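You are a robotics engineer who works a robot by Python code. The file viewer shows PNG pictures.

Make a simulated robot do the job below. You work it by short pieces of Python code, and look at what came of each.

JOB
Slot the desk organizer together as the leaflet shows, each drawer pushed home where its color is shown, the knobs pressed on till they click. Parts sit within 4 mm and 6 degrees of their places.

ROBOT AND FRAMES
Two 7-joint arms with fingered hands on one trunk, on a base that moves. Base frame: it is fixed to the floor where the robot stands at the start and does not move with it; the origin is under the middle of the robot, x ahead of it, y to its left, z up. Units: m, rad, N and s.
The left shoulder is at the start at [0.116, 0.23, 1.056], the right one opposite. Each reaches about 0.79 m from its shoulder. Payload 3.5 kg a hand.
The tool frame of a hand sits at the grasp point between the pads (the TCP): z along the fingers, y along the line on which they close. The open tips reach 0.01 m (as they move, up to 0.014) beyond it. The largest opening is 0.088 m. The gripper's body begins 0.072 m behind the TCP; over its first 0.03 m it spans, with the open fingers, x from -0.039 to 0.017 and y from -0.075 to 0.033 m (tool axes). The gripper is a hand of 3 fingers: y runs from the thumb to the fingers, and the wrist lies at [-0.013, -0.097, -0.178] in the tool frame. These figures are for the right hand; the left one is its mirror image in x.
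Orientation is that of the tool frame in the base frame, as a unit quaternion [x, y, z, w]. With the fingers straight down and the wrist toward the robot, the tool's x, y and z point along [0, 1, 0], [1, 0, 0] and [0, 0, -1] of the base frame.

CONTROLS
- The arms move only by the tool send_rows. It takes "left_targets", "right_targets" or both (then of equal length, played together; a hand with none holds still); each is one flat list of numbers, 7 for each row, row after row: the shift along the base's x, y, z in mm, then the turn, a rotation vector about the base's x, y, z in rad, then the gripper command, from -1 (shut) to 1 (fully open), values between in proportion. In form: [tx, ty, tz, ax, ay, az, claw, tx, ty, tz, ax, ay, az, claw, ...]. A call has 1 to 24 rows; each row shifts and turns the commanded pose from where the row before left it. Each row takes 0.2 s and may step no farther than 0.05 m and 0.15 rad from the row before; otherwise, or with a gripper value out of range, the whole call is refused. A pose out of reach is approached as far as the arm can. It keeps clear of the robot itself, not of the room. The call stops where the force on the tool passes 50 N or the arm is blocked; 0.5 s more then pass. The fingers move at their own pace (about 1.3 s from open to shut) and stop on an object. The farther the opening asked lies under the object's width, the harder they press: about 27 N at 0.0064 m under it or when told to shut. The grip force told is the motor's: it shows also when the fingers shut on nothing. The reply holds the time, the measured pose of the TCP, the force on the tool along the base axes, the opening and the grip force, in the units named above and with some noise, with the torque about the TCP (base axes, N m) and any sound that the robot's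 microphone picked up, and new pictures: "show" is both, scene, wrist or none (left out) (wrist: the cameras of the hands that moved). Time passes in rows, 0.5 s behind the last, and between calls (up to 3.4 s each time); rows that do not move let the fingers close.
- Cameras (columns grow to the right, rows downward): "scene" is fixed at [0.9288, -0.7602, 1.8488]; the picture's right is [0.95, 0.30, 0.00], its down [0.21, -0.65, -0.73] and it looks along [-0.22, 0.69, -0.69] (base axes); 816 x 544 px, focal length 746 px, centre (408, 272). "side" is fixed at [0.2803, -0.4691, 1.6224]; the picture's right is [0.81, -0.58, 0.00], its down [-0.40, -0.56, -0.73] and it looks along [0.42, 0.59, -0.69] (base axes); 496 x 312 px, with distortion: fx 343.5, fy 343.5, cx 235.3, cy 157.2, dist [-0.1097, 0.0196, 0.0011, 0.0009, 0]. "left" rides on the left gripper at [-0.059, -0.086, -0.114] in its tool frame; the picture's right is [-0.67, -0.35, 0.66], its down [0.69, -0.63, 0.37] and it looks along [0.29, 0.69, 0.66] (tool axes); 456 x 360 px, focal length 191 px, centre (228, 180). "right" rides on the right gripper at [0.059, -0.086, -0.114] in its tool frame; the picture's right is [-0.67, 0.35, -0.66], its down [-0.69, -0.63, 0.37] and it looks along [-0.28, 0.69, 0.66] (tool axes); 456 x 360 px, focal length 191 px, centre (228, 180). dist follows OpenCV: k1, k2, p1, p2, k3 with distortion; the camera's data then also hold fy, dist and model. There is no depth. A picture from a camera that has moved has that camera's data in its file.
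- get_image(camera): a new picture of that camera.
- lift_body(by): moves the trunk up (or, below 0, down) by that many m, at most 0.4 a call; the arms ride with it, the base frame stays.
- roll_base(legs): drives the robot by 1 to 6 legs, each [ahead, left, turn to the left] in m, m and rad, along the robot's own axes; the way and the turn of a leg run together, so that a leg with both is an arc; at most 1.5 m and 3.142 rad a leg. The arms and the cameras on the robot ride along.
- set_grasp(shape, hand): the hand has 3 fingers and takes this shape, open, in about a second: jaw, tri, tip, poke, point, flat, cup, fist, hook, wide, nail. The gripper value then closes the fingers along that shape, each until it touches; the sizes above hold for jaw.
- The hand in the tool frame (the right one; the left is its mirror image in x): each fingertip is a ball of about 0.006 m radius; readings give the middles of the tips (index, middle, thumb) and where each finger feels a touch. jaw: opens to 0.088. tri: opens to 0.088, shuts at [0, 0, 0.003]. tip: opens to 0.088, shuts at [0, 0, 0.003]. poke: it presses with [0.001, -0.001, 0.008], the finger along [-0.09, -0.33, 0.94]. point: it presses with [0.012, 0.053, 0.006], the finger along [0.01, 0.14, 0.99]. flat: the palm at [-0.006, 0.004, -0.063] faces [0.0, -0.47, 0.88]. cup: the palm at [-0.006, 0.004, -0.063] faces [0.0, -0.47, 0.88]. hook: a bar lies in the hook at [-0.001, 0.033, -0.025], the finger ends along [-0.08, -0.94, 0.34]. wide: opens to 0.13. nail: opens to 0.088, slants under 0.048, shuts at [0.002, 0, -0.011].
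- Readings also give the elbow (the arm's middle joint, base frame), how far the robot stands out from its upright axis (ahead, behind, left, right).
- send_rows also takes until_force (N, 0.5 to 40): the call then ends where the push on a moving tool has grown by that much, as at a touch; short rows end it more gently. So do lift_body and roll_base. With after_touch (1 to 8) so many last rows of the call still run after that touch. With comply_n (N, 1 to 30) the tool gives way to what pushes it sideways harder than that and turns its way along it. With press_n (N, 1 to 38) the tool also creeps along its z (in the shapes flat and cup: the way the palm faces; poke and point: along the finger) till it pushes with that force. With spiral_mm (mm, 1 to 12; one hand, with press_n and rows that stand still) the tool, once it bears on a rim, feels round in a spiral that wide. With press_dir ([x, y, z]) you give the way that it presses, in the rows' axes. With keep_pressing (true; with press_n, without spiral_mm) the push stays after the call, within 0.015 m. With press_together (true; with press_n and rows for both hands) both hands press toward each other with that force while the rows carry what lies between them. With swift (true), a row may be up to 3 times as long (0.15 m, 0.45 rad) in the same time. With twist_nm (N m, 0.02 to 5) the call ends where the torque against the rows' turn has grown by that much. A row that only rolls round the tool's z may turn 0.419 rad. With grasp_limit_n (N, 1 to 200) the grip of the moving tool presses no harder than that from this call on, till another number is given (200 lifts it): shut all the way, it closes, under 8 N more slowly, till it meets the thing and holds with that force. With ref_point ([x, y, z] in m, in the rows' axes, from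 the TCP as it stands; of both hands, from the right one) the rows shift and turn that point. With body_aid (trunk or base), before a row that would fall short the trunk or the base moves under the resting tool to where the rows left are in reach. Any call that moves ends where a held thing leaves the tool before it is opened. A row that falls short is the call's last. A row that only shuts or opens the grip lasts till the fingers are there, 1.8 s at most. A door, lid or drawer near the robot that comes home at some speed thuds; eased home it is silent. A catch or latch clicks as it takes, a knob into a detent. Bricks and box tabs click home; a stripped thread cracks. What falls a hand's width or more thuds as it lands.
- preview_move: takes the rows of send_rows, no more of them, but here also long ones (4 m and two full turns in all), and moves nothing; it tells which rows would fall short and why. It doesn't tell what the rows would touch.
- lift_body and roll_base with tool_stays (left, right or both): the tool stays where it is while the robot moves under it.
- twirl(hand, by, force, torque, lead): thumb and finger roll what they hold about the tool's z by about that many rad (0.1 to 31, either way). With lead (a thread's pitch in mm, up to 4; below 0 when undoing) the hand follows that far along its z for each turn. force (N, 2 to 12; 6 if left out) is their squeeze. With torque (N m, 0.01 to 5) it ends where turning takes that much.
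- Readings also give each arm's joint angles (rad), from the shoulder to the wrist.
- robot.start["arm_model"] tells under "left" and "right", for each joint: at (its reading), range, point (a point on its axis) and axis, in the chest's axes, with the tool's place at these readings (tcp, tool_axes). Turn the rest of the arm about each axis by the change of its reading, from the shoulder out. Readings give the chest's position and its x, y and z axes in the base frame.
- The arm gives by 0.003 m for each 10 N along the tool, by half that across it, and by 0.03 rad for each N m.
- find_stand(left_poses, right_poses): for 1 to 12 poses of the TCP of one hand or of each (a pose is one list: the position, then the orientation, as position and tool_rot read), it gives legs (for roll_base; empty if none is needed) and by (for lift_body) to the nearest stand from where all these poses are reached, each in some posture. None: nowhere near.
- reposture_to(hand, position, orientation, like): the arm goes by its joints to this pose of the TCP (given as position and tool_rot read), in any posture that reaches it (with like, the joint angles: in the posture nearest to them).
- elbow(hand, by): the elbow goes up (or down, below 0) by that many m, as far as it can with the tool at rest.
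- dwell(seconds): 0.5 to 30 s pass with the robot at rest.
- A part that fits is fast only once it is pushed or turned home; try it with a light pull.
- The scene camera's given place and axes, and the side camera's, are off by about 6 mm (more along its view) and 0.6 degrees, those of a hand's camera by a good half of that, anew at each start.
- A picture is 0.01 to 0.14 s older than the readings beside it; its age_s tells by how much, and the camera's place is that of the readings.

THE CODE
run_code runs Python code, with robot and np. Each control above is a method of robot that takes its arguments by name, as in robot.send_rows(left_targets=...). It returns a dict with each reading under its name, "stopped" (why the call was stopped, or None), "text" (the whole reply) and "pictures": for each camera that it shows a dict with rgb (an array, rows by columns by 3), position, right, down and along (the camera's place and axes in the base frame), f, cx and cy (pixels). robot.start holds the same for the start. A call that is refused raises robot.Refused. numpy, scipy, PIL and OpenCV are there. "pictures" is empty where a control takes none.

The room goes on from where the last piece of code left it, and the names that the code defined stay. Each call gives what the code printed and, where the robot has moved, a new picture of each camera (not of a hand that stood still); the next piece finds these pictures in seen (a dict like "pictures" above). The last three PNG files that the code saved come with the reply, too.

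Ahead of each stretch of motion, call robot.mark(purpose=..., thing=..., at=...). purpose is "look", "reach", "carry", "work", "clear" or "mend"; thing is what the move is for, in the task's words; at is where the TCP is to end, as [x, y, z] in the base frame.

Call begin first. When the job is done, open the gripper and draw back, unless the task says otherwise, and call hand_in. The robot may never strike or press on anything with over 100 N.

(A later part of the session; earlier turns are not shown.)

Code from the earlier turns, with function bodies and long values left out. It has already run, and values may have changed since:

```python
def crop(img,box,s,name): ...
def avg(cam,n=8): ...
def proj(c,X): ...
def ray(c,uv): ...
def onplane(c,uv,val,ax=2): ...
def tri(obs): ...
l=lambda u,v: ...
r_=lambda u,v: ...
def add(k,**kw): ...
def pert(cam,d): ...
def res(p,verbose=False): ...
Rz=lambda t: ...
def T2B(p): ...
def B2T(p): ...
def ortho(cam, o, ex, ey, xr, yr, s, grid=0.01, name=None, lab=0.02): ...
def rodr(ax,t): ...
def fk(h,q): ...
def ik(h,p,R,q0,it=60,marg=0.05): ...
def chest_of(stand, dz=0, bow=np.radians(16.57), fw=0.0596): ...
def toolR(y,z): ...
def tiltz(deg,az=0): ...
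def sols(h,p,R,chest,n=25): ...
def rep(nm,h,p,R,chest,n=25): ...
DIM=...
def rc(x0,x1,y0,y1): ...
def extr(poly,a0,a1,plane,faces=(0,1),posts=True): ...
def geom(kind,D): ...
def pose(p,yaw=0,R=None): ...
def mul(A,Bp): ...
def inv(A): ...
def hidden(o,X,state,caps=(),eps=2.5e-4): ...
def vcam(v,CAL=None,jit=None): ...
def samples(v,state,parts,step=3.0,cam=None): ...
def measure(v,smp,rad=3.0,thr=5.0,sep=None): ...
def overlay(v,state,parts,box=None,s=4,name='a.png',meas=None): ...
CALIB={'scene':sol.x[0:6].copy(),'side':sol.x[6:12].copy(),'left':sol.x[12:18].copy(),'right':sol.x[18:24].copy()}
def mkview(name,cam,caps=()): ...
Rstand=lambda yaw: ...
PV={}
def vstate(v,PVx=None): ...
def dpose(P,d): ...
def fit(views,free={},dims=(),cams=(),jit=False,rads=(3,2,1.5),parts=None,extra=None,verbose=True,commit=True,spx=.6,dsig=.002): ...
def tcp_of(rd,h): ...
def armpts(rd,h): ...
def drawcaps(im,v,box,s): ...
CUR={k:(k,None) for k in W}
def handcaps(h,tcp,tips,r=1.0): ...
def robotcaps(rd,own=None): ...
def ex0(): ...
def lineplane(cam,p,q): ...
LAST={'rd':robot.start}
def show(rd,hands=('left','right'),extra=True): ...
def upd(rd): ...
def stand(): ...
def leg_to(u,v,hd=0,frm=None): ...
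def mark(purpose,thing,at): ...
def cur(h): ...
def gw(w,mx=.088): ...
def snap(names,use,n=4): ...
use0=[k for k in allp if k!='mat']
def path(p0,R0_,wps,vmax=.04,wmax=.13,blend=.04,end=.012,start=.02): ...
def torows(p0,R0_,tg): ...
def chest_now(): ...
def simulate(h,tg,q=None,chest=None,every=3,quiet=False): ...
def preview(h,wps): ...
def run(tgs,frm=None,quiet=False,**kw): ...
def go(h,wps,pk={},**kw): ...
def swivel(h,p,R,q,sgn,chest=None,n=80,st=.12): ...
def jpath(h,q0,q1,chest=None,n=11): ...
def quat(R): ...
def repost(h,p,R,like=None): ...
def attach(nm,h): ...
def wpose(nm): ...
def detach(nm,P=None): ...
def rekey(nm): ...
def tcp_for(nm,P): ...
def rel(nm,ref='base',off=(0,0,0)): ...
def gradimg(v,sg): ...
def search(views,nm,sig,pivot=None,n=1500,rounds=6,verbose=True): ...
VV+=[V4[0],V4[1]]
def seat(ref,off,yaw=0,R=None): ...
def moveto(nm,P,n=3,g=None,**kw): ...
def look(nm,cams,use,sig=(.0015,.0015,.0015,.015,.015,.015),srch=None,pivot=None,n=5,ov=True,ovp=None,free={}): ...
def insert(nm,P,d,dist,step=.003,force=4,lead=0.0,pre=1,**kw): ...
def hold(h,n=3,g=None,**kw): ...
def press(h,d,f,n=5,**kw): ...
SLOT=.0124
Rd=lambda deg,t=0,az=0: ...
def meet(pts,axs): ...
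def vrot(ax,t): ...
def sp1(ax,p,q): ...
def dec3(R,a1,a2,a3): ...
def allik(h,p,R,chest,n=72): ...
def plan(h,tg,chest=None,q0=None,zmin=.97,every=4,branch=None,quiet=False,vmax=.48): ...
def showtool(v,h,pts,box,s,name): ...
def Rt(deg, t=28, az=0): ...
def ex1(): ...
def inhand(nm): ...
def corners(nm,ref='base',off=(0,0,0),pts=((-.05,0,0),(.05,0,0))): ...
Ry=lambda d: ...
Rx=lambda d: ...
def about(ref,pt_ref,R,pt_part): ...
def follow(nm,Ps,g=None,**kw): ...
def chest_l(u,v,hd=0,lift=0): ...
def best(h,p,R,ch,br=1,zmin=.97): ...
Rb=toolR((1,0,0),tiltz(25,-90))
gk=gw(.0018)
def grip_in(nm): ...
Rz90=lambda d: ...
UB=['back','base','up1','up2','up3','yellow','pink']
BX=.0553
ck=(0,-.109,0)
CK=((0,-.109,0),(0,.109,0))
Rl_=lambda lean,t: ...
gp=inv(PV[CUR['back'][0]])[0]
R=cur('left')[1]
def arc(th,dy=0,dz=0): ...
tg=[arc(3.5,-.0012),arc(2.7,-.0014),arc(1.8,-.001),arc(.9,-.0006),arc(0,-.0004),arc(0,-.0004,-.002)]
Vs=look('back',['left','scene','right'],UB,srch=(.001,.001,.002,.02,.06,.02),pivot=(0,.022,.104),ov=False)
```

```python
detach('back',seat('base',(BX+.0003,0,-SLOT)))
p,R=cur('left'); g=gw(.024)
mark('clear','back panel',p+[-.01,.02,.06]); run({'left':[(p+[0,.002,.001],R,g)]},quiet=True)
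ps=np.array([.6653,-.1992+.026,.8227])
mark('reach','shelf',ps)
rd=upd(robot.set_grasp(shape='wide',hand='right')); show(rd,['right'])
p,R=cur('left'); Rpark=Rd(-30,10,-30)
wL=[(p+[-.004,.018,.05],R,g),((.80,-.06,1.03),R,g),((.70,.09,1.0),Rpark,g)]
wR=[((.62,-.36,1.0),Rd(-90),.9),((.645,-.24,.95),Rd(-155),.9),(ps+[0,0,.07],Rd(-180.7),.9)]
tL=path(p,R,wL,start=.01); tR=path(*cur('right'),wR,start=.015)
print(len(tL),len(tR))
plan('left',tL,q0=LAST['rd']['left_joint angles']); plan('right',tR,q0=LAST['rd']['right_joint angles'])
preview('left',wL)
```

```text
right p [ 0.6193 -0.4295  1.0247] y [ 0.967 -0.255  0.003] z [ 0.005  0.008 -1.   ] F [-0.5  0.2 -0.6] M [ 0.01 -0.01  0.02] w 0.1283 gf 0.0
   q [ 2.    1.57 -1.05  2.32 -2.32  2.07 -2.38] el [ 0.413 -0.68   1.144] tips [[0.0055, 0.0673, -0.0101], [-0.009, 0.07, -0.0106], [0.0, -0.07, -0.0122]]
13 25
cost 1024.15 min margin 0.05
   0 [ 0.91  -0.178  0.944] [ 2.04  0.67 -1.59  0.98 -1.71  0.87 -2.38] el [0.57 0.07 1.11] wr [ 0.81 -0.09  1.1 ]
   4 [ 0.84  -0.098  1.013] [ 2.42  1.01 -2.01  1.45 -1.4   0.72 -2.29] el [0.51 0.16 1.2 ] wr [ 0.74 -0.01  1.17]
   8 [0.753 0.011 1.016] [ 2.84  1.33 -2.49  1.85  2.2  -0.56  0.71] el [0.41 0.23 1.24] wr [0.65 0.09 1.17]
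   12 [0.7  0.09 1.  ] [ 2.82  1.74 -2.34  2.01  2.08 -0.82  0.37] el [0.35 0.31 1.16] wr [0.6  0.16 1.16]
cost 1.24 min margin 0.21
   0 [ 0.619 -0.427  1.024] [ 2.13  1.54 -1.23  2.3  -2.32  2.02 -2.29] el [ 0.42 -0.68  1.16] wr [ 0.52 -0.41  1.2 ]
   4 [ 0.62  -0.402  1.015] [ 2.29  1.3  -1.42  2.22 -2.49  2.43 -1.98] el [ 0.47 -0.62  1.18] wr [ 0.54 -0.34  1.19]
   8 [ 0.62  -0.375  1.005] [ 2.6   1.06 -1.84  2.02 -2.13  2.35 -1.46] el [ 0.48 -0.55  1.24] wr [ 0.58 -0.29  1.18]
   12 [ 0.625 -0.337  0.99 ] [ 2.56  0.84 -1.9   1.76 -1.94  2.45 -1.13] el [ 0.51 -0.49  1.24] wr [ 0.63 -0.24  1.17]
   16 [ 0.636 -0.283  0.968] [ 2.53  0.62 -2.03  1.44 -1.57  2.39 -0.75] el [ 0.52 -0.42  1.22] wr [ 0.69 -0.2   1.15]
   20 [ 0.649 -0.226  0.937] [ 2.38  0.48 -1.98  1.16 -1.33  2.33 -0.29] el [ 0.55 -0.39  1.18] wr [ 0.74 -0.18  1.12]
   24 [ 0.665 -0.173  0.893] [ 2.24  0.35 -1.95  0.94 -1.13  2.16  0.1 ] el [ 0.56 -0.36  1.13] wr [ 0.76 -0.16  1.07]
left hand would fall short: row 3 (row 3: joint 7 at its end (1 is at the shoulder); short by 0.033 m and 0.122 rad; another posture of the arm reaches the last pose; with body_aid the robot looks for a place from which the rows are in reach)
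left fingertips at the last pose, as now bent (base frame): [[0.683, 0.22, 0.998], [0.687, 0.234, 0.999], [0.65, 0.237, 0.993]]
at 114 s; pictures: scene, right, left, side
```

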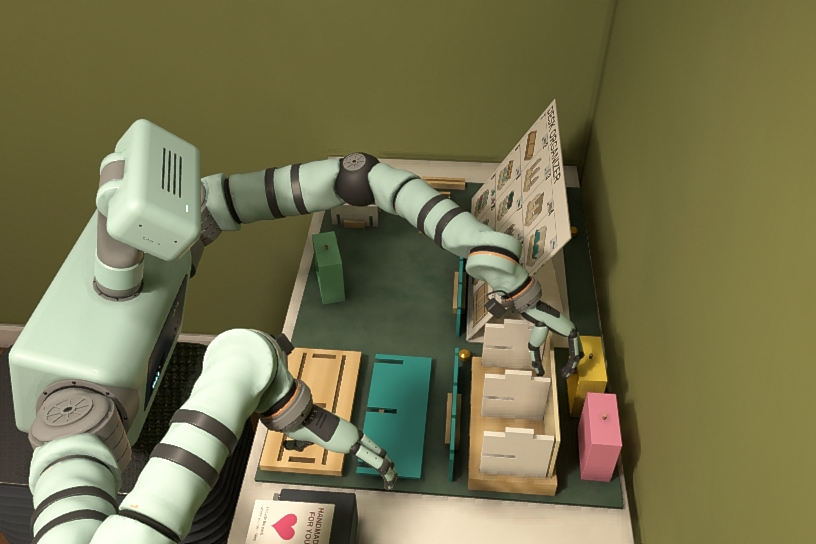

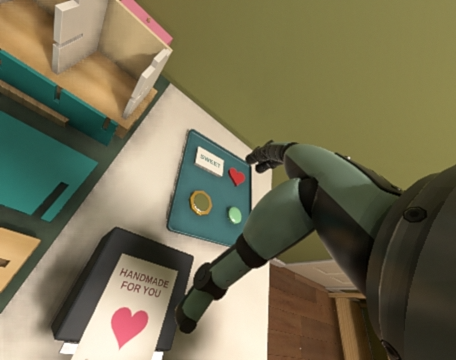

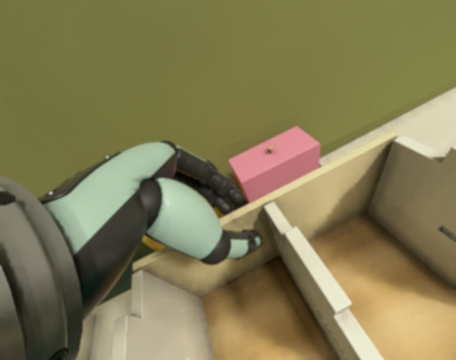

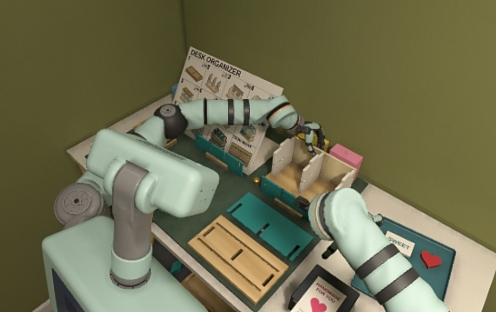

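```python
Rpark=Rz(np.radians(10))@Rb
wL=[(p+[-.004,.018,.05],R,g),((.80,-.06,1.03),Rpark,g),((.70,.09,.99),Rpark,g)]
tL=path(p,R,wL,start=.01); pl=plan('left',tL,q0=LAST['rd']['left_joint angles']); preview('left',wL)
if pl[0]<100:
    gW=lambda w:gw(w,.13)
    wR=[((.62,-.36,1.0),Rd(-90),gW(.122)),((.645,-.24,.95),Rd(-155),gW(.116)),(ps+[0,0,.06],Rd(-180.7),gW(.116))]
    tR=path(*cur('right'),wR,start=.015)
    rd=run({'left':tL,'right':tR})
    Vs=snap(['right','left','scene'],['shelf','top','longB','base','up1','up2','up3','back'])
    overlay(Vs[0],vstate(Vs[0]),Vs[0]['use'],(0,0,456,360),2.6,'a.png')
```

```text
cost 0.42 min margin 0.45
   0 [ 0.91  -0.178  0.943] [ 1.99  0.66 -1.5   0.98 -1.8   0.92 -2.39] el [0.58 0.08 1.1 ] wr [ 0.81 -0.09  1.1 ]
   4 [ 0.845 -0.104  1.011] [ 2.29  1.01 -1.79  1.44 -1.7   0.91 -2.14] el [0.52 0.16 1.18] wr [ 0.74 -0.03  1.17]
   8 [0.756 0.006 1.012] [ 2.35  1.46 -1.81  1.89 -1.83  0.99 -2.08] el [0.43 0.27 1.18] wr [0.65 0.07 1.17]
   12 [0.7  0.09 0.99] [ 2.08  1.78 -1.57  2.06 -1.82  1.01 -2.28] el [0.35 0.32 1.14] wr [0.59 0.16 1.15]
every row is in reach
left fingertips at the last pose, as now bent (base frame): [[0.686, 0.232, 0.987], [0.681, 0.244, 0.983], [0.65, 0.223, 0.986]]
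left p [0.7021 0.0904 0.9889] y [0.984 0.18  0.009] z [ 0.084 -0.414 -0.906] F [ 0.4 -0.8 -0.6] M [-0.02 -0.01 -0.01] w 0.0232 gf 0.0
   q [ 2.08  1.84 -1.55  2.1  -1.82  1.03 -2.29] el [0.347 0.315 1.132] tips [[-0.0054, 0.0178, 0.0038], [0.0088, 0.0175, 0.0033], [-0.0006, -0.0188, 0.0028]]
right p [ 0.6657 -0.1728  0.8833] y [-1.     0.013  0.   ] z [ 0.  0. -1.] F [ 0.   0.  -0.4] M [-0.01 -0.02  0.  ] w 0.117 gf 0.0
   q [ 2.03  0.39 -1.5   0.98 -1.61  2.31  0.22] el [ 0.581 -0.387  1.078] tips [[0.0051, 0.0638, -0.0077], [-0.009, 0.0642, -0.0047], [0.0001, -0.0634, -0.0069]]
  > left joints allow a turn about the tool's z of: [0.349, -5.585]
  > right joints allow a turn about the tool's z of: [1.92, -4.189]
   err mm [ 2.1  0.4 -1.1] deg [ 0.12 -0.51  0.35]
   err mm [0.4 0.4 0.6] deg [ 0.    0.   -0.06]
at 120 s; pictures: scene, right, left, side, a.png
```

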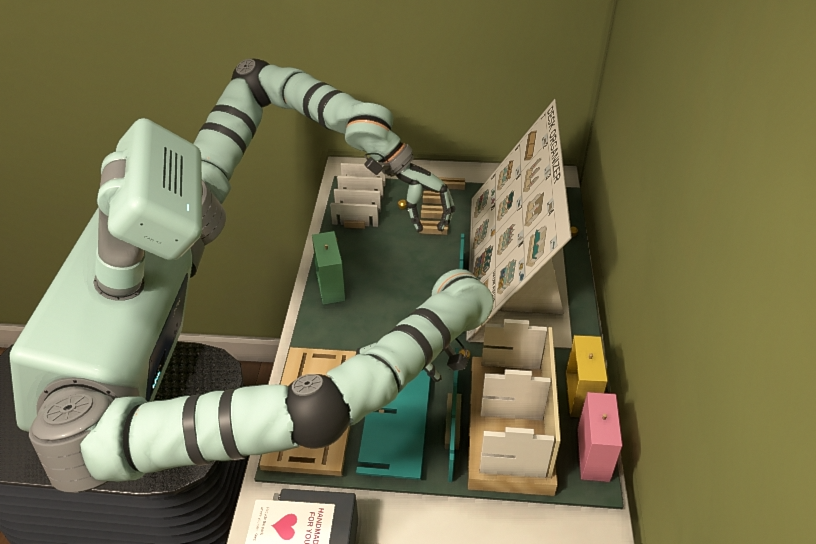

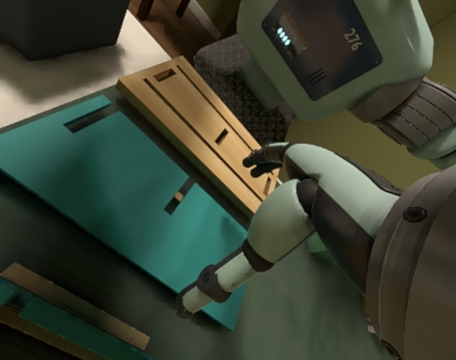

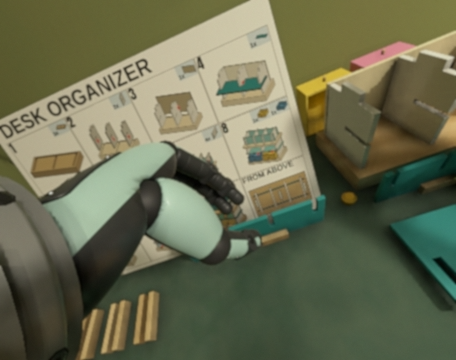

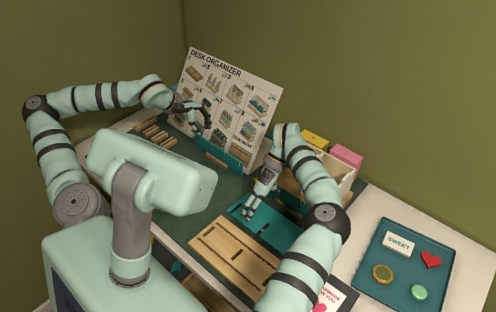

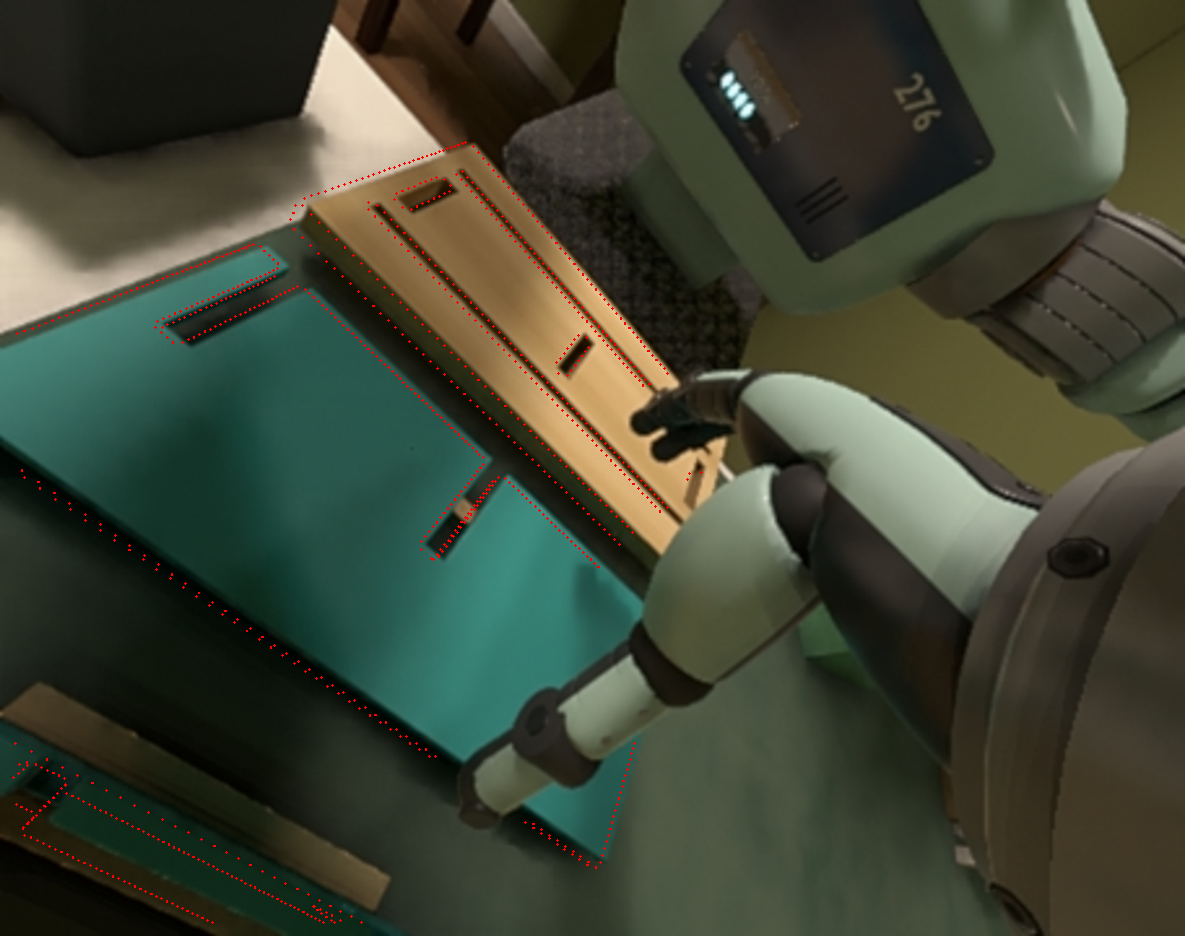

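```python
vr=Vs[0]; vr['use']=['shelf','top','longB']
vr['jsig']=(.004,.006)
fit([vr],jit=True,rads=(6,5,4,3,2),parts=['shelf','top']); print(vr['jit']*1e3)
CALIB['right']=CALIB['right']+vr['jit']; old=vr['jit'].copy(); vr['jit']=np.zeros(6); vr['jsig']=(.0005,.002)
for v in VV:
    if v['name']=='right': v['jit']=v['jit']-old
VV+=[vr,Vs[1]]
fr={k:(.002,.002,.002,0,0,.01) for k in use0+['blue']}; fr['up1#18']=(.002,.002,.002,.02,.02,.02)
for k in('up1','up2','up3','back'): fr[CUR[k][0]]=(.001,.001,.001,.01,.005,.005)
DIM['hT']=.006
fit(VV,fr,dims=['tU','tV','tH','mL','mW','gw','hU','hV','hT','hs','hd','lH','lT','lnw'],cams=list(CALIB),rads=(2.5,2,1.5),extra=ex1,jit=True,dsig=.001)
print([(v['jit']*1e3).round(1) for v in VV if v.get('jit') is not None])
overlay(vr,vstate(vr),vr['use'],(0,30,300,360),3.4,'a.png')
```

```text
views: [('right', 532, 0.21)]
[-1.9978  0.7379 -2.642  -0.3947  0.5214 -1.9064]
views: [('scene', 1121, 0.15), ('side', 483, 0.08), ('left', 456, 0.28), ('right', 511, 0.14), ('left', 536, 0.23), ('right', 802, 0.11), ('left', 549, 0.21), ('left', 578, 0.36), ('left', 510, 0.17), ('scene', 838, 0.15), ('left', 608, 0.31), ('left', 429, 0.3), ('right', 601, 0.17), ('left', 391, 0.25)]
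base [ 0.8533 -0.2034  0.8414] rv [ 0.   0.  -0.1] moved [-0.6  0.6  0.6  0.   0.   0. ] sd [0.3 0.3 0.4 0.  0.  0.1]
top [ 0.5272 -0.2021  0.8348] rv [ 0.   0.  -0.1] moved [-0.5  0.7  0.5  0.   0.  -0. ] sd [0.3 0.3 0.4 0.  0.  0.1]
shelf [ 0.6646 -0.1986  0.8269] rv [  0.    0.  179.3] moved [-0.7  0.6  1.3  0.   0.   0. ] sd [0.3 0.2 0.4 0.  0.  0.1]
up1 [0.6979 0.2883 0.8107] rv [ 0.   0.  -0.3] moved [-0.   0.4  0.6  0.   0.  -0. ] sd [0.3 0.2 0.4 0.  0.  0.1]
up2 [0.6981 0.3403 0.8105] rv [ 0.   0.  -0.1] moved [-0.   0.4  0.7  0.   0.  -0. ] sd [0.3 0.2 0.4 0.  0.  0.1]
up3 [0.698  0.3926 0.8105] rv [ 0.  0. -0.] moved [-1.1  0.6  0.3  0.   0.  -0.3] sd [0.3 0.2 0.4 0.  0.  0.1]
back [0.7102 0.447  0.8107] rv [-0.  0. 90.] moved [-0.5  0.3  0.5  0.   0.   0. ] sd [0.4 0.3 0.4 0.  0.  0.2]
longA [0.7602 0.0972 0.8107] rv [ 0.   0.  -0.1] moved [-0.3  0.3  0.6  0.   0.  -0. ] sd [0.3 0.4 0.4 0.  0.  0.2]
longB [ 0.7594 -0.2029  0.8107] rv [ 0.   0.  -0.2] moved [-0.5  0.4  0.6  0.   0.  -0.1] sd [0.2 0.3 0.4 0.  0.  0.1]
s1 [0.528  0.2938 0.8107] rv [ 0.   0.  -0.1] moved [-0.   0.5  0.6  0.   0.  -0.1] sd [0.3 0.2 0.4 0.  0.  0.2]
s2 [0.5281 0.3416 0.8107] rv [ 0.   0.  -0.1] moved [ 0.1  0.5  0.6  0.   0.  -0.2] sd [0.3 0.3 0.4 0.  0.  0.3]
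s3 [0.5283 0.3898 0.8106] rv [0.  0.  0.2] moved [ 0.1  0.6  0.5  0.   0.  -0.5] sd [0.4 0.3 0.4 0.  0.  0.2]
s4 [0.528  0.4375 0.8107] rv [0. 0. 0.] moved [0.9 1.2 0.5 0.  0.  0.5] sd [0.4 0.4 0.4 0.  0.  0.3]
green [0.5042 0.1027 0.909 ] rv [ 117.8   18.2 -117.8] moved [-0.3  0.6  0.6  0.   0.  -0. ] sd [0.2 0.2 0.4 0.  0.  0.2]
yellow [ 0.9756 -0.1273  0.9089] rv [ 127.1    0.3 -127.1] moved [-0.5  0.3  0.6  0.   0.  -0.1] sd [0.3 0.4 0.4 0.  0.  0.2]
pink [ 0.9854 -0.2449  0.9086] rv [ 1.2 90.  -1.2] moved [-0.6  0.3  0.6  0.   0.  -0. ] sd [0.3 0.3 0.4 0.  0.  0.2]
blue [0.9118 0.4364 0.9088] rv [ 67.2  70.6 -67.2] moved [-0.5  0.8  0.4  0.   0.  -0. ] sd [0.6 0.6 0.4 0.  0.  0.4]
up1#18 [-0.0474 -0.0041  0.0821] rv [-173.1    0.1  -48.2] moved [-0.2 -0.4 -0.9 -0.   0.   0. ] sd [0.3 0.3 0.4 0.2 0.2 0.2]
up1#23 [ 0.8528 -0.3089  0.8281] rv [ 0.2 -0.1 -0.2] moved [-0.3 -0.1 -0.1  0.  -0.  -0. ] sd [0.8 1.  0.9 0.6 0.3 0.3]
up2#28 [ 0.854  -0.204   0.8279] rv [ 0.   0.  -0.5] moved [ 0.3 -0.1 -0.4 -0.2  0.1 -0.1] sd [0.6 0.7 0.6 0.4 0.2 0.2]
up3#45 [ 0.8539 -0.0984  0.828 ] rv [ 0.  -0.  -0.1] moved [ 0.1  0.2 -0.5 -0.3 -0.  -0. ] sd [0.7 0.6 0.7 0.3 0.2 0.2]
back#55 [ 0.9095 -0.2042  0.8284] rv [ 0.   0.  -0.1] moved [0. 0. 0. 0. 0. 0.] sd [1.  1.  1.  0.6 0.3 0.3]
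{'tU': (np.float64(128.3), np.float64(0.2)), 'tV': (np.float64(240.5), np.float64(0.3)), 'tH': (np.float64(13.3), np.float64(0.3)), 'mL': (np.float64(40.9), np.float64(0.4)), 'mW': (np.float64(8.8), np.float64(0.2)), 'gw': (np.float64(6.4), np.float64(0.1)), 'hU': (np.float64(100.2), np.float64(0.3)), 'hV': (np.float64(240.1), np.float64(0.3)), 'hT': (np.float64(5.2), np.float64(0.6)), 'hs': (np.float64(9.4), np.float64(0.2)), 'hd': (np.float64(50.4), np.float64(0.2)), 'lH': (np.float64(62.5), np.float64(0.3)), 'lT': (np.float64(5.8), np.float64(0.1)), 'lnw': (np.float64(7.0), np.float64(0.2))}
scene [ -2.8  -0.5   3.5   3.6  -8.8 -15.8] sd [1.2 1.1 0.6 0.7 0.9 0.7]
side [-1.  -1.1 -3.8 -0.7 -0.1  4.3] sd [1.6 2.2 0.9 2.1 1.5 1. ]
left [-2.7 -0.7  5.5  0.8  3.8 -2.5] sd [0.3 0.2 0.3 0.8 0.8 0.7]
right [-0.9  0.5 -2.4 -5.7  1.4  0.5] sd [0.5 0.5 0.4 1.3 1.3 1.2]
[array([ 0.3, -0.1,  0.1, -0.7, -1. , -1.2]), array([ 0. , -0. , -0.1, -1.2, -0.3, -0.7]), array([ 0. , -0.3,  0.5,  0.1,  1.2,  0.2]), array([ 0.1, -0.1,  0.6,  0.2, -0.7,  0.9]), array([ 0.7,  0.7, -0.2,  0.5, -0.6,  0.4]), array([-0.2, -0.2,  0.1, -0.3, -0.2,  0.5]), array([-0. , -0.5, -0.2, -0.8,  0.1,  1.3]), array([-0.6, -0. , -0.1,  0.1,  0.4,  0.1]), array([-0.6,  0.1,  0.1,  0.4,  2.1, -0.9]), array([-0.3,  0.2, -0.8,  0.8,  2. , -0.3]), array([ 0.3,  0.2, -0.3,  0.7, -1.7, -0.6])]
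at 120 s; pictures: a.png
```

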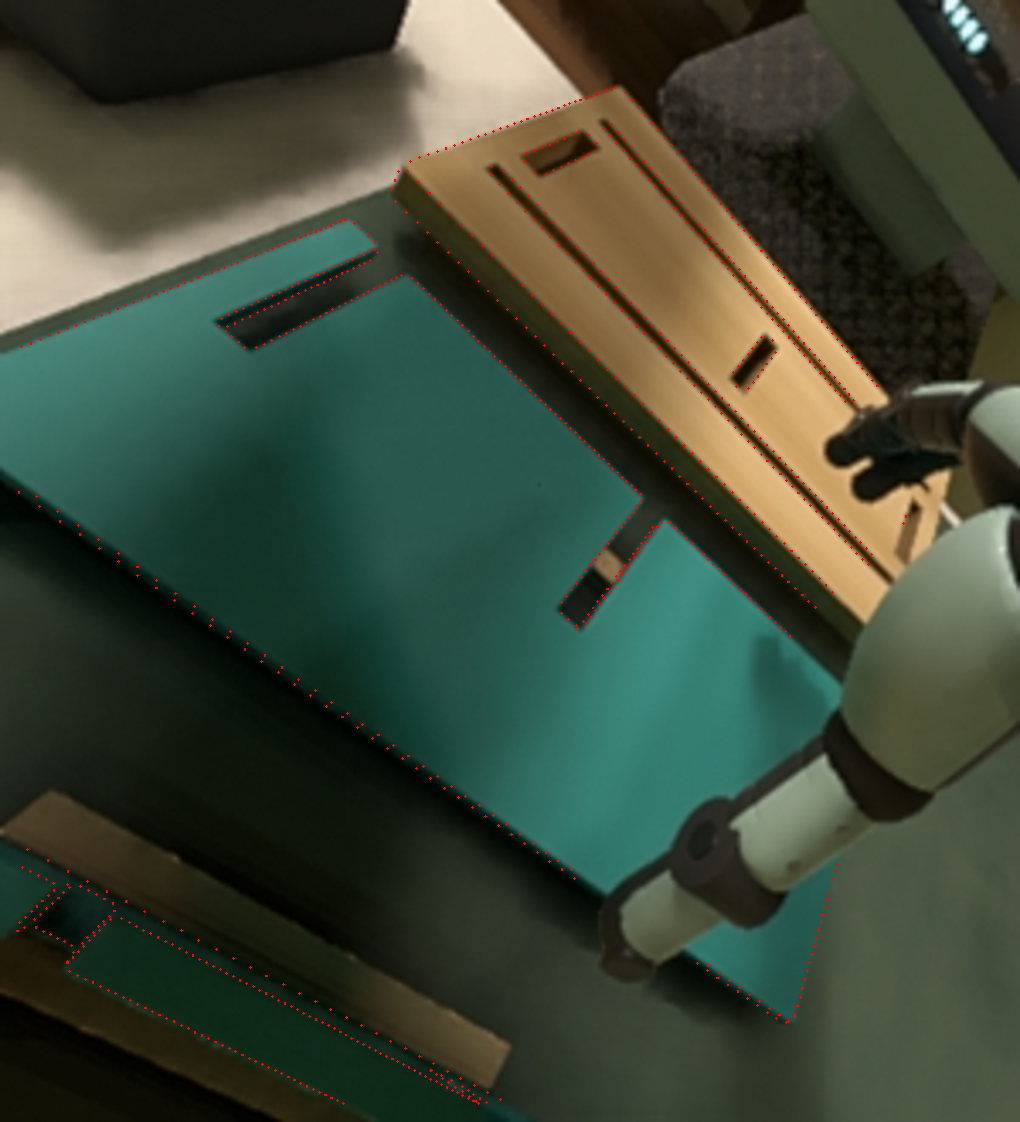

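```python
for k,y in (('up1',-.1051),('up2',0),('up3',.1051)): PV[CUR[k][0]]=seat('base',(-.0003,y,-SLOT))
PV[CUR['back'][0]]=seat('base',(BX+.0003,0,-SLOT))
DIM['hT']=.0057
Ps=wpose('shelf'); ps=Ps[0]+Ps[1]@np.array([0,-.026,-.0045]); Rs=toolR(Ps[1][:,0],(0,0,-1)); print(ps)
rd=go('right',[(ps+[0,0,.025],Rs,gW(.108)),(ps,Rs,gW(.108))],dict(vmax=.018,start=.012,end=.006),until_force=6)
Vs=snap(['right'],['shelf','top','longB']); fit(Vs,{'shelf':(.001,.001,.001,0,0,.003)},jit=True,rads=(2.5,1.5))
overlay(Vs[0],vstate(Vs[0]),Vs[0]['use'],(0,30,300,360),3.4,'a.png')
```

```text
[ 0.665  -0.1726  0.8224]
right p [ 0.6639 -0.1704  0.8225] y [-1.     0.012 -0.002] z [ 0.002  0.001 -1.   ] F [-0.6  0.3 -0.2] M [ 0.    0.   -0.05] w 0.1081 gf 0.0
   q [ 1.92  0.36 -1.5   0.98 -1.63  2.18  0.26] el [ 0.583 -0.387  1.044] tips [[0.0053, 0.0588, -0.0029], [-0.0088, 0.0597, -0.0033], [0.0, -0.0605, -0.004]]
  > right joints allow a turn about the tool's z of: [1.92, -4.189]
   err mm [-1.1  2.1  0.1] deg [ 0.07 -0.09  0.04]
views: [('right', 601, 0.17)]
shelf [ 0.6646 -0.1984  0.8268] rv [  0.    0.  179.3] moved [-0.1  0.2 -0.1  0.   0.  -0. ] sd [0.2 0.2 0.2 0.  0.  0.1]
at 124 s; pictures: scene, right, side, a.png
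```

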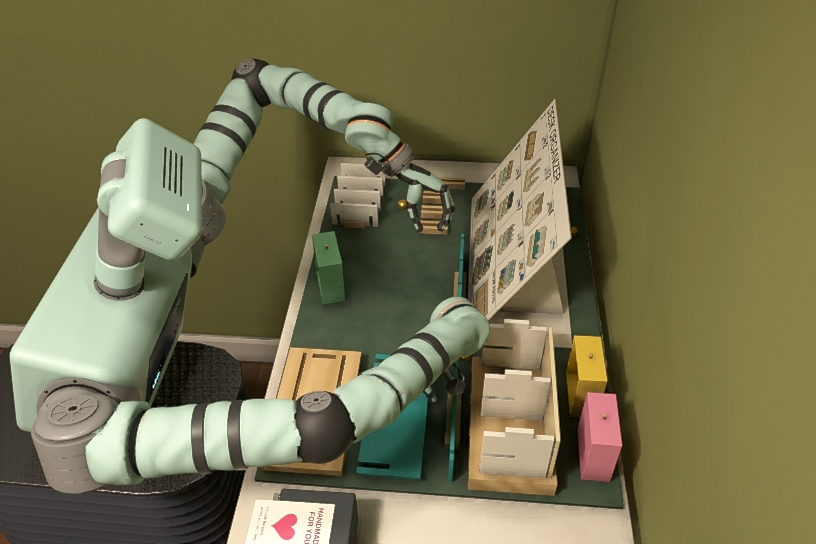

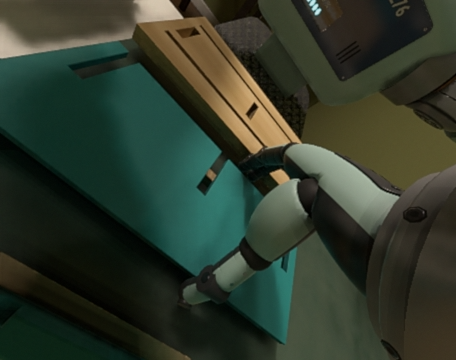

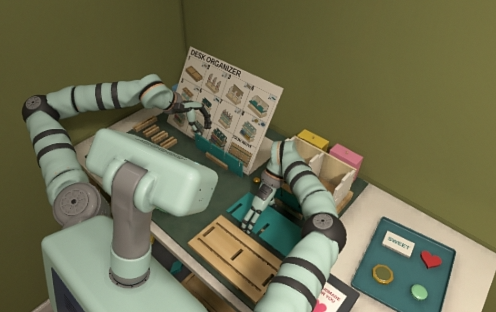

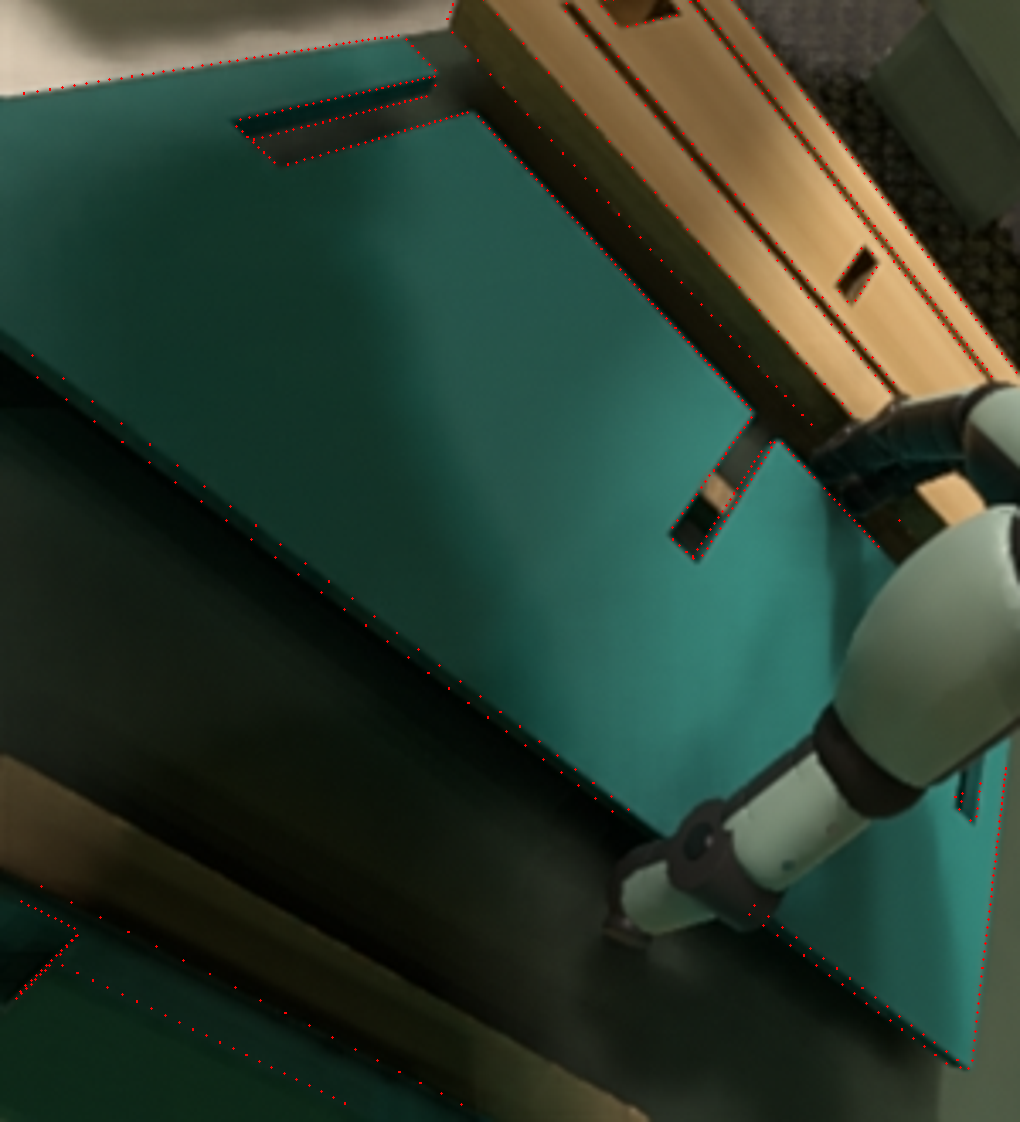

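```python
ps=np.array([.665,-.1732,.8224])
rd=run({'right':[(ps,Rs,gW(.108)),(ps,Rs,-1),(ps,Rs,-1),(ps,Rs,-1)]})
attach('shelf','right')
mark('carry','shelf',(.828,-.229,.891))
rd=go('right',[(ps+[0,0,.016],Rs,-1)],dict(vmax=.006,start=.004,end=.006))
US=['shelf','top','longB','base','up1','up2','up3','back']
Vs=look('shelf',['right','left','scene'],US,srch=(.002,.002,.002,.03,.03,.02),ov=True,ovp=['shelf']); grip_in('shelf'); print(wpose('shelf')[0])
```

```text
right p [ 0.6643 -0.1749  0.8237] y [-1.     0.012 -0.006] z [ 0.006 -0.001 -1.   ] F [ 0.9 -0.5  4.6] M [-0.07 -0.13  0.  ] w 0.0931 gf 26.7
   q [ 1.92  0.37 -1.5   1.   -1.63  2.18  0.27] el [ 0.585 -0.388  1.048] tips [[0.0044, 0.0512, 0.0014], [-0.0094, 0.0499, 0.0032], [-0.0004, -0.0555, -0.0025]]
  > left_mean force: [0.14, -0.2, -0.05]
  > right_mean force: [0.04, -0.14, 2.0]
  > right_touch: [[0.0054, 0.0469, -0.002], [-0.0085, 0.0465, 0.0019], [0.0003, -0.0537, -0.0019]]
  > right joints allow a turn about the tool's z of: [2.269, -4.189]
   err mm [-0.7 -1.7  1.3] deg [-0.04 -0.32  0.04]
right p [ 0.666  -0.1748  0.8433] y [-1.     0.016 -0.011] z [ 0.011 -0.001 -1.   ] F [-2.4 -2.  16. ] M [ 0.   -1.1   0.02] w 0.0285 gf 27.0
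   q [ 1.96  0.38 -1.51  0.99 -1.62  2.22  0.26] el [ 0.581 -0.388  1.058] tips [[0.0037, 0.0213, 0.0028], [-0.0094, 0.0209, 0.0022], [-0.0004, -0.0219, 0.0032]]
  > right_touch: [[0.0045, 0.0218, -0.0018], [-0.0087, 0.0212, -0.0022], [0.0, -0.0249, 0.0097]]
  > right joints allow a turn about the tool's z of: [1.92, -4.189]
   err mm [ 1.  -1.6  4.9] deg [-0.07 -0.64 -0.21]
search shelf 202.6 -> 323.9 [-1.9  3.1 -0.6 -6.8  0.  -0.8]
views: [('right', 385, 0.23), ('left', 361, 0.28), ('scene', 535, 0.23)]
shelf#57 [ 0.0226  0.0027 -0.003 ] rv [124.3 122.4  -7.7] moved [ 1.   0.3  0.7 -0.3 -0.2 -0.1] sd [0.2 0.3 0.2 0.5 0.1 0.2]
   TCP in part mm [ -3.4 -22.5  -2.7] part axes z [ 0.117 -0.003  0.993]
[ 0.6629 -0.1974  0.8463]
at 126 s; pictures: scene, right, side, a.png, b.png, c.png
```

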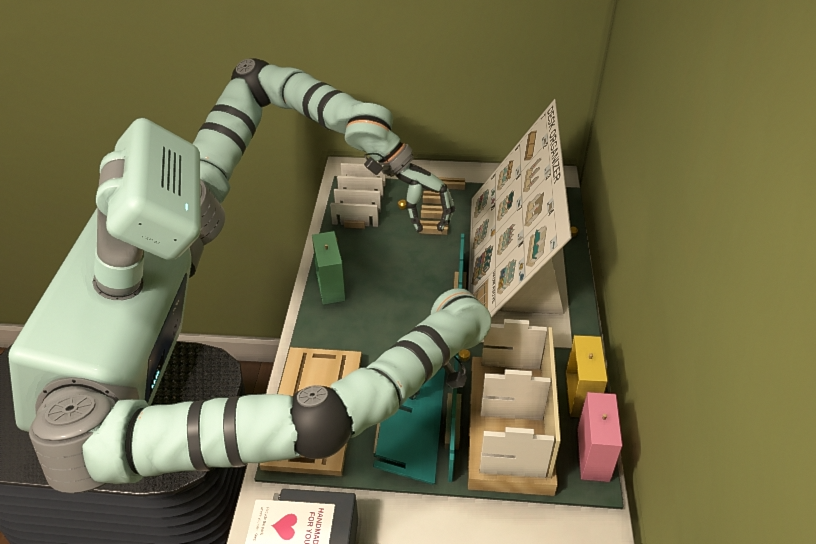

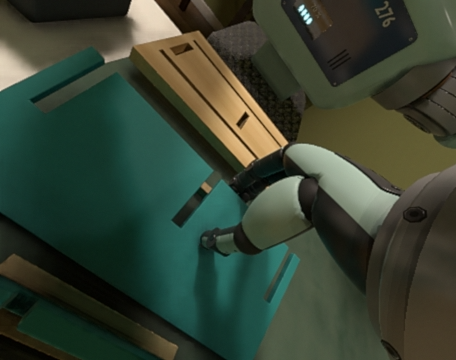

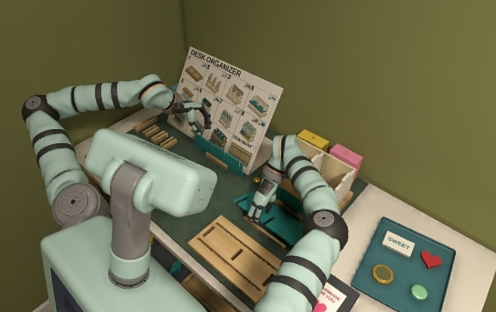

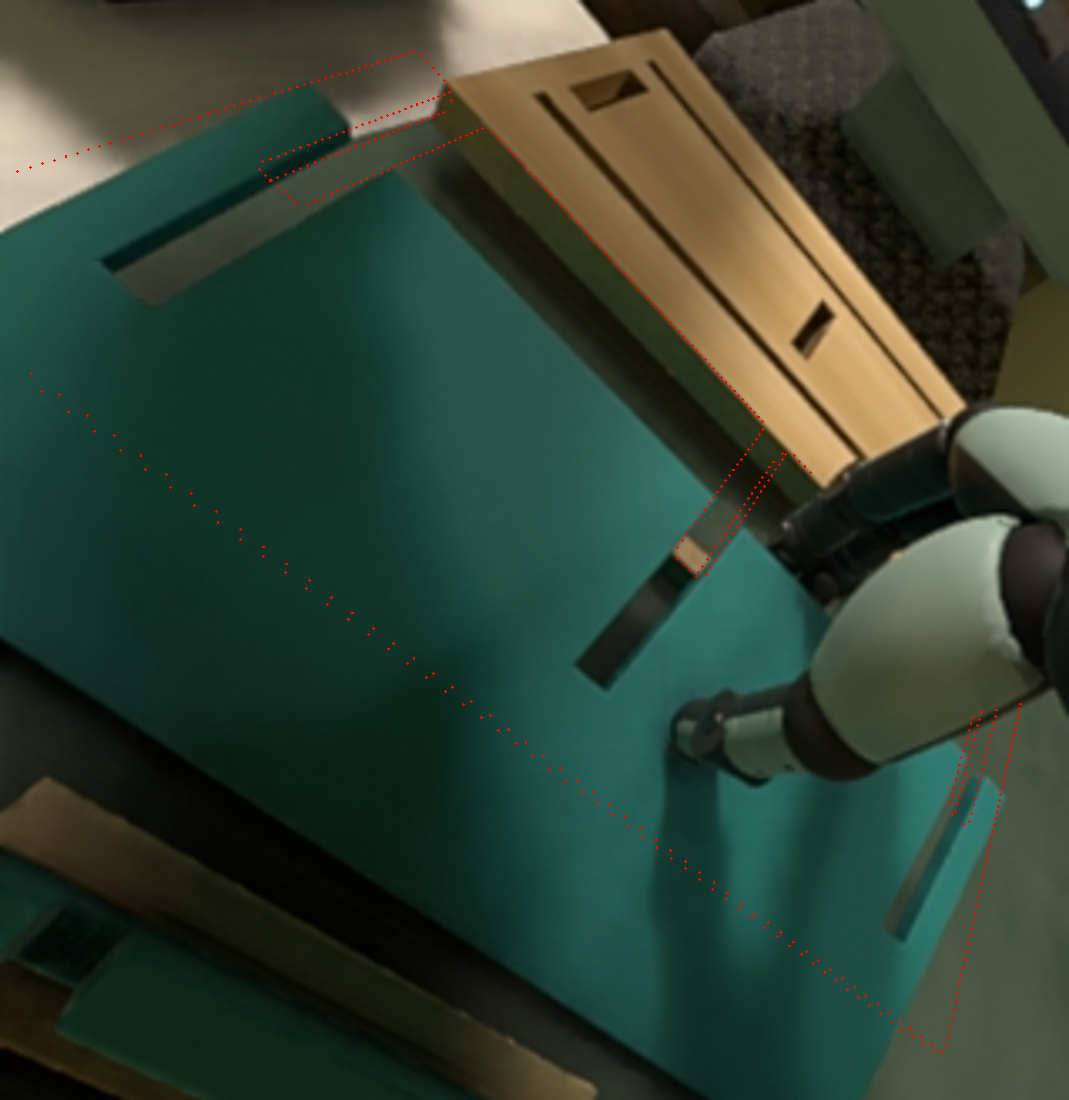

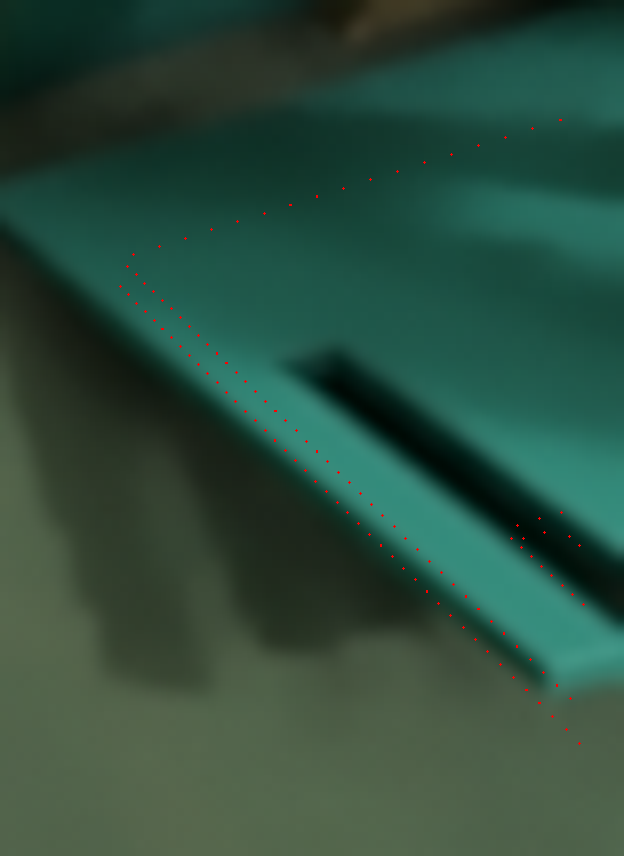

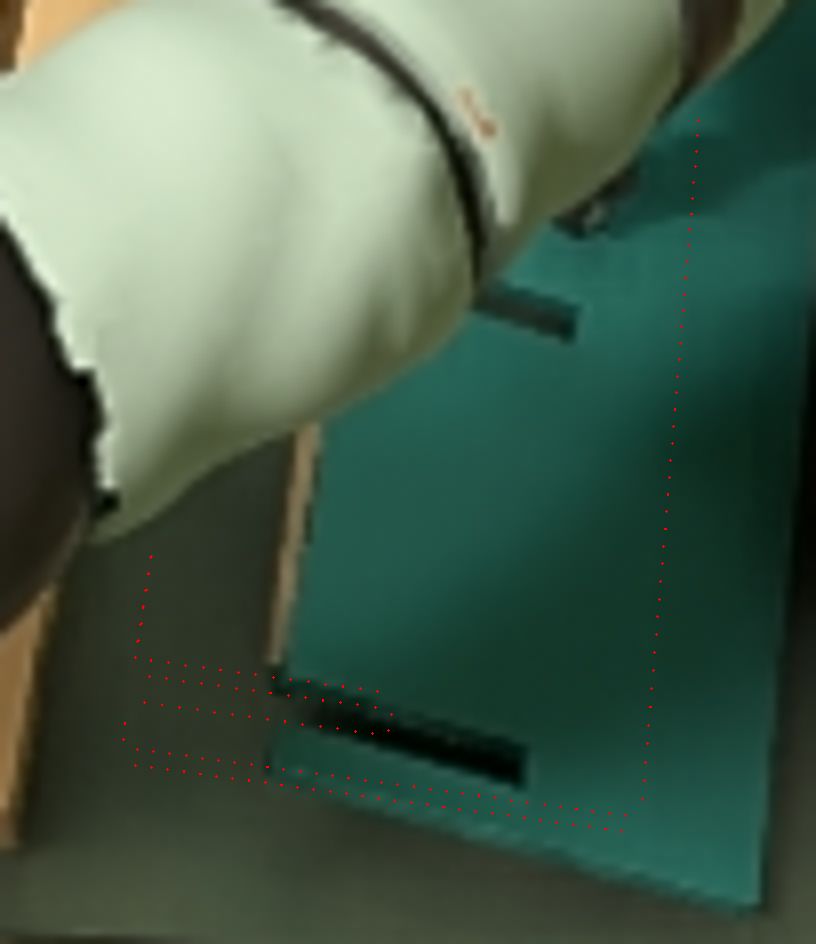

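```python
import inspect,os
s=open('lib4.py').read()
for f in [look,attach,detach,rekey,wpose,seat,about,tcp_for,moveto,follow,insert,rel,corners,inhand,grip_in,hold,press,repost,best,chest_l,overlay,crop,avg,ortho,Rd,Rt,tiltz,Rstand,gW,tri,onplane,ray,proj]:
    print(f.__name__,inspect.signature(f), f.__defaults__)
print(CUR); print(dict(DIM))
from PIL import Image
for nm,fn in (('scene','a.png'),('side','b.png'),('right','c.png')):
    c=avg(nm,4); im=Image.fromarray(np.clip(c['rgb'],0,255).astype(np.uint8)); s=2 if nm=='scene' else 3; im.resize((im.width*s,im.height*s),Image.LANCZOS).save(fn)
show(LAST['rd'])
```

```text
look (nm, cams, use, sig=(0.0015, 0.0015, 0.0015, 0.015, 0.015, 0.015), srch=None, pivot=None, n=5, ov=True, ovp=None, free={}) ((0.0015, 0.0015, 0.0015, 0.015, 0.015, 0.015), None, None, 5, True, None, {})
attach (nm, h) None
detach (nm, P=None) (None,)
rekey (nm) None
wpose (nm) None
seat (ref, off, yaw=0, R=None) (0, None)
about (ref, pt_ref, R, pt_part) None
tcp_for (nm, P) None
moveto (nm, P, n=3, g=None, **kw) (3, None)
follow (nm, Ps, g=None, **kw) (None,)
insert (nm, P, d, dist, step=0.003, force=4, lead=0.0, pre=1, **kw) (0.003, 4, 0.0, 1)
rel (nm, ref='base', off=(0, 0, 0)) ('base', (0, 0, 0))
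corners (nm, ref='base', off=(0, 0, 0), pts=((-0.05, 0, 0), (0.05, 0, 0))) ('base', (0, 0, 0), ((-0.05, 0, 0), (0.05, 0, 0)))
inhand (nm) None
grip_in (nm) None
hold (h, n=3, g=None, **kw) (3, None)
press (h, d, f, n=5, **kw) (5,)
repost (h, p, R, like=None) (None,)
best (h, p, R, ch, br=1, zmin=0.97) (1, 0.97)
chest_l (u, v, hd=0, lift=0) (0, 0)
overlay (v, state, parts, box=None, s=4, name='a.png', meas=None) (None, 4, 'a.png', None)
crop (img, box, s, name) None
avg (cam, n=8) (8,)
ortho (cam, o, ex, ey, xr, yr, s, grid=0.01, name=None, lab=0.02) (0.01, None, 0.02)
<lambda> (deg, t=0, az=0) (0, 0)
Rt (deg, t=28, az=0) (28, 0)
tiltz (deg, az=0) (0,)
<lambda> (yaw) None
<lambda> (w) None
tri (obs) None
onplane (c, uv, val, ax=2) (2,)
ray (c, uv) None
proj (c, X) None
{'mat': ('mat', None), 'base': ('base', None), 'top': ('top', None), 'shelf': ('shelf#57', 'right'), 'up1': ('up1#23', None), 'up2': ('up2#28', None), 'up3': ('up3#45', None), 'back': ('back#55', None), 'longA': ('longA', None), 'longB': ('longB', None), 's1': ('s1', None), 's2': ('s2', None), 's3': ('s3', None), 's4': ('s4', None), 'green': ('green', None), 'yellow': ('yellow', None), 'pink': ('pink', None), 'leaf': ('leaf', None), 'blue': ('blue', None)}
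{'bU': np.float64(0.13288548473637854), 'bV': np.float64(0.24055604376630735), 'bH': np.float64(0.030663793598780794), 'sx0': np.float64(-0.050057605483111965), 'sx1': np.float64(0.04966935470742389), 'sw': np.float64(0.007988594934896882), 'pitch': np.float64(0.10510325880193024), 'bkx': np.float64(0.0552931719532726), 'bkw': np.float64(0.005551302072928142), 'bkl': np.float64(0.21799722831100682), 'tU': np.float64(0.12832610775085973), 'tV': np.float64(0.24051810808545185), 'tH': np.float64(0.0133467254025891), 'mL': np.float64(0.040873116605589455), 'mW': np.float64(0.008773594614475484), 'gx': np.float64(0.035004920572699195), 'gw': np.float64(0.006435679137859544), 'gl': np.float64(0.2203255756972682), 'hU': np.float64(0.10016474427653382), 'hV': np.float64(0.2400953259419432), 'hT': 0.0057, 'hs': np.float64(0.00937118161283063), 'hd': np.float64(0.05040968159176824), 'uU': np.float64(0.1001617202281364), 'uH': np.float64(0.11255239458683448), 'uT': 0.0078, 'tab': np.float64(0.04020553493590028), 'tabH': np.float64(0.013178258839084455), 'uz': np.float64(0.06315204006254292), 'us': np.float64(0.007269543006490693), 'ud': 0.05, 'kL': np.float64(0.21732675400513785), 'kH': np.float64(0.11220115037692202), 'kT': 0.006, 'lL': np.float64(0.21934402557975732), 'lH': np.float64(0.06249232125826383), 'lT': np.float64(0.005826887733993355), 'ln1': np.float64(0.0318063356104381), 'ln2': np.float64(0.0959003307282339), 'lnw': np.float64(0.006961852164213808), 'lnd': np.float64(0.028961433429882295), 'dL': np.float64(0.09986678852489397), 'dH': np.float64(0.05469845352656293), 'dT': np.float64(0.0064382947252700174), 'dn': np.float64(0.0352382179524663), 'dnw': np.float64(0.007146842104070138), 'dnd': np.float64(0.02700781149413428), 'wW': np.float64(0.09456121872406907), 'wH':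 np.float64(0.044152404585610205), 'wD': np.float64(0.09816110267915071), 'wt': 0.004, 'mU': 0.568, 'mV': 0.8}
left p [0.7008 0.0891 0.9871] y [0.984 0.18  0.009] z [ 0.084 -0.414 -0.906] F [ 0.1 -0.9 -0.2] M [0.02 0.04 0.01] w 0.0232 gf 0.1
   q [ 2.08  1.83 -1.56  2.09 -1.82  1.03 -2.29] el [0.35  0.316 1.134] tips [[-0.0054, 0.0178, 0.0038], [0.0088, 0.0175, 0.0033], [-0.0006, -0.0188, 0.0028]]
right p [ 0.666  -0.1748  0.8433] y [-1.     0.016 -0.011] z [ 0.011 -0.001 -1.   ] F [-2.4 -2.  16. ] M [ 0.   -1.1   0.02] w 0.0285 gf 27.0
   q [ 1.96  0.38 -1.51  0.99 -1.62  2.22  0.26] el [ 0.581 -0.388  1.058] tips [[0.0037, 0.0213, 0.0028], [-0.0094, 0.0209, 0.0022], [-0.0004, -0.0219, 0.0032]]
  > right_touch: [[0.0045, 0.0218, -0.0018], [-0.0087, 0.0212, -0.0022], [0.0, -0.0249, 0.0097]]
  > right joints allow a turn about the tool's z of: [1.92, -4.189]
at 126 s; pictures: a.png, b.png, c.png
```

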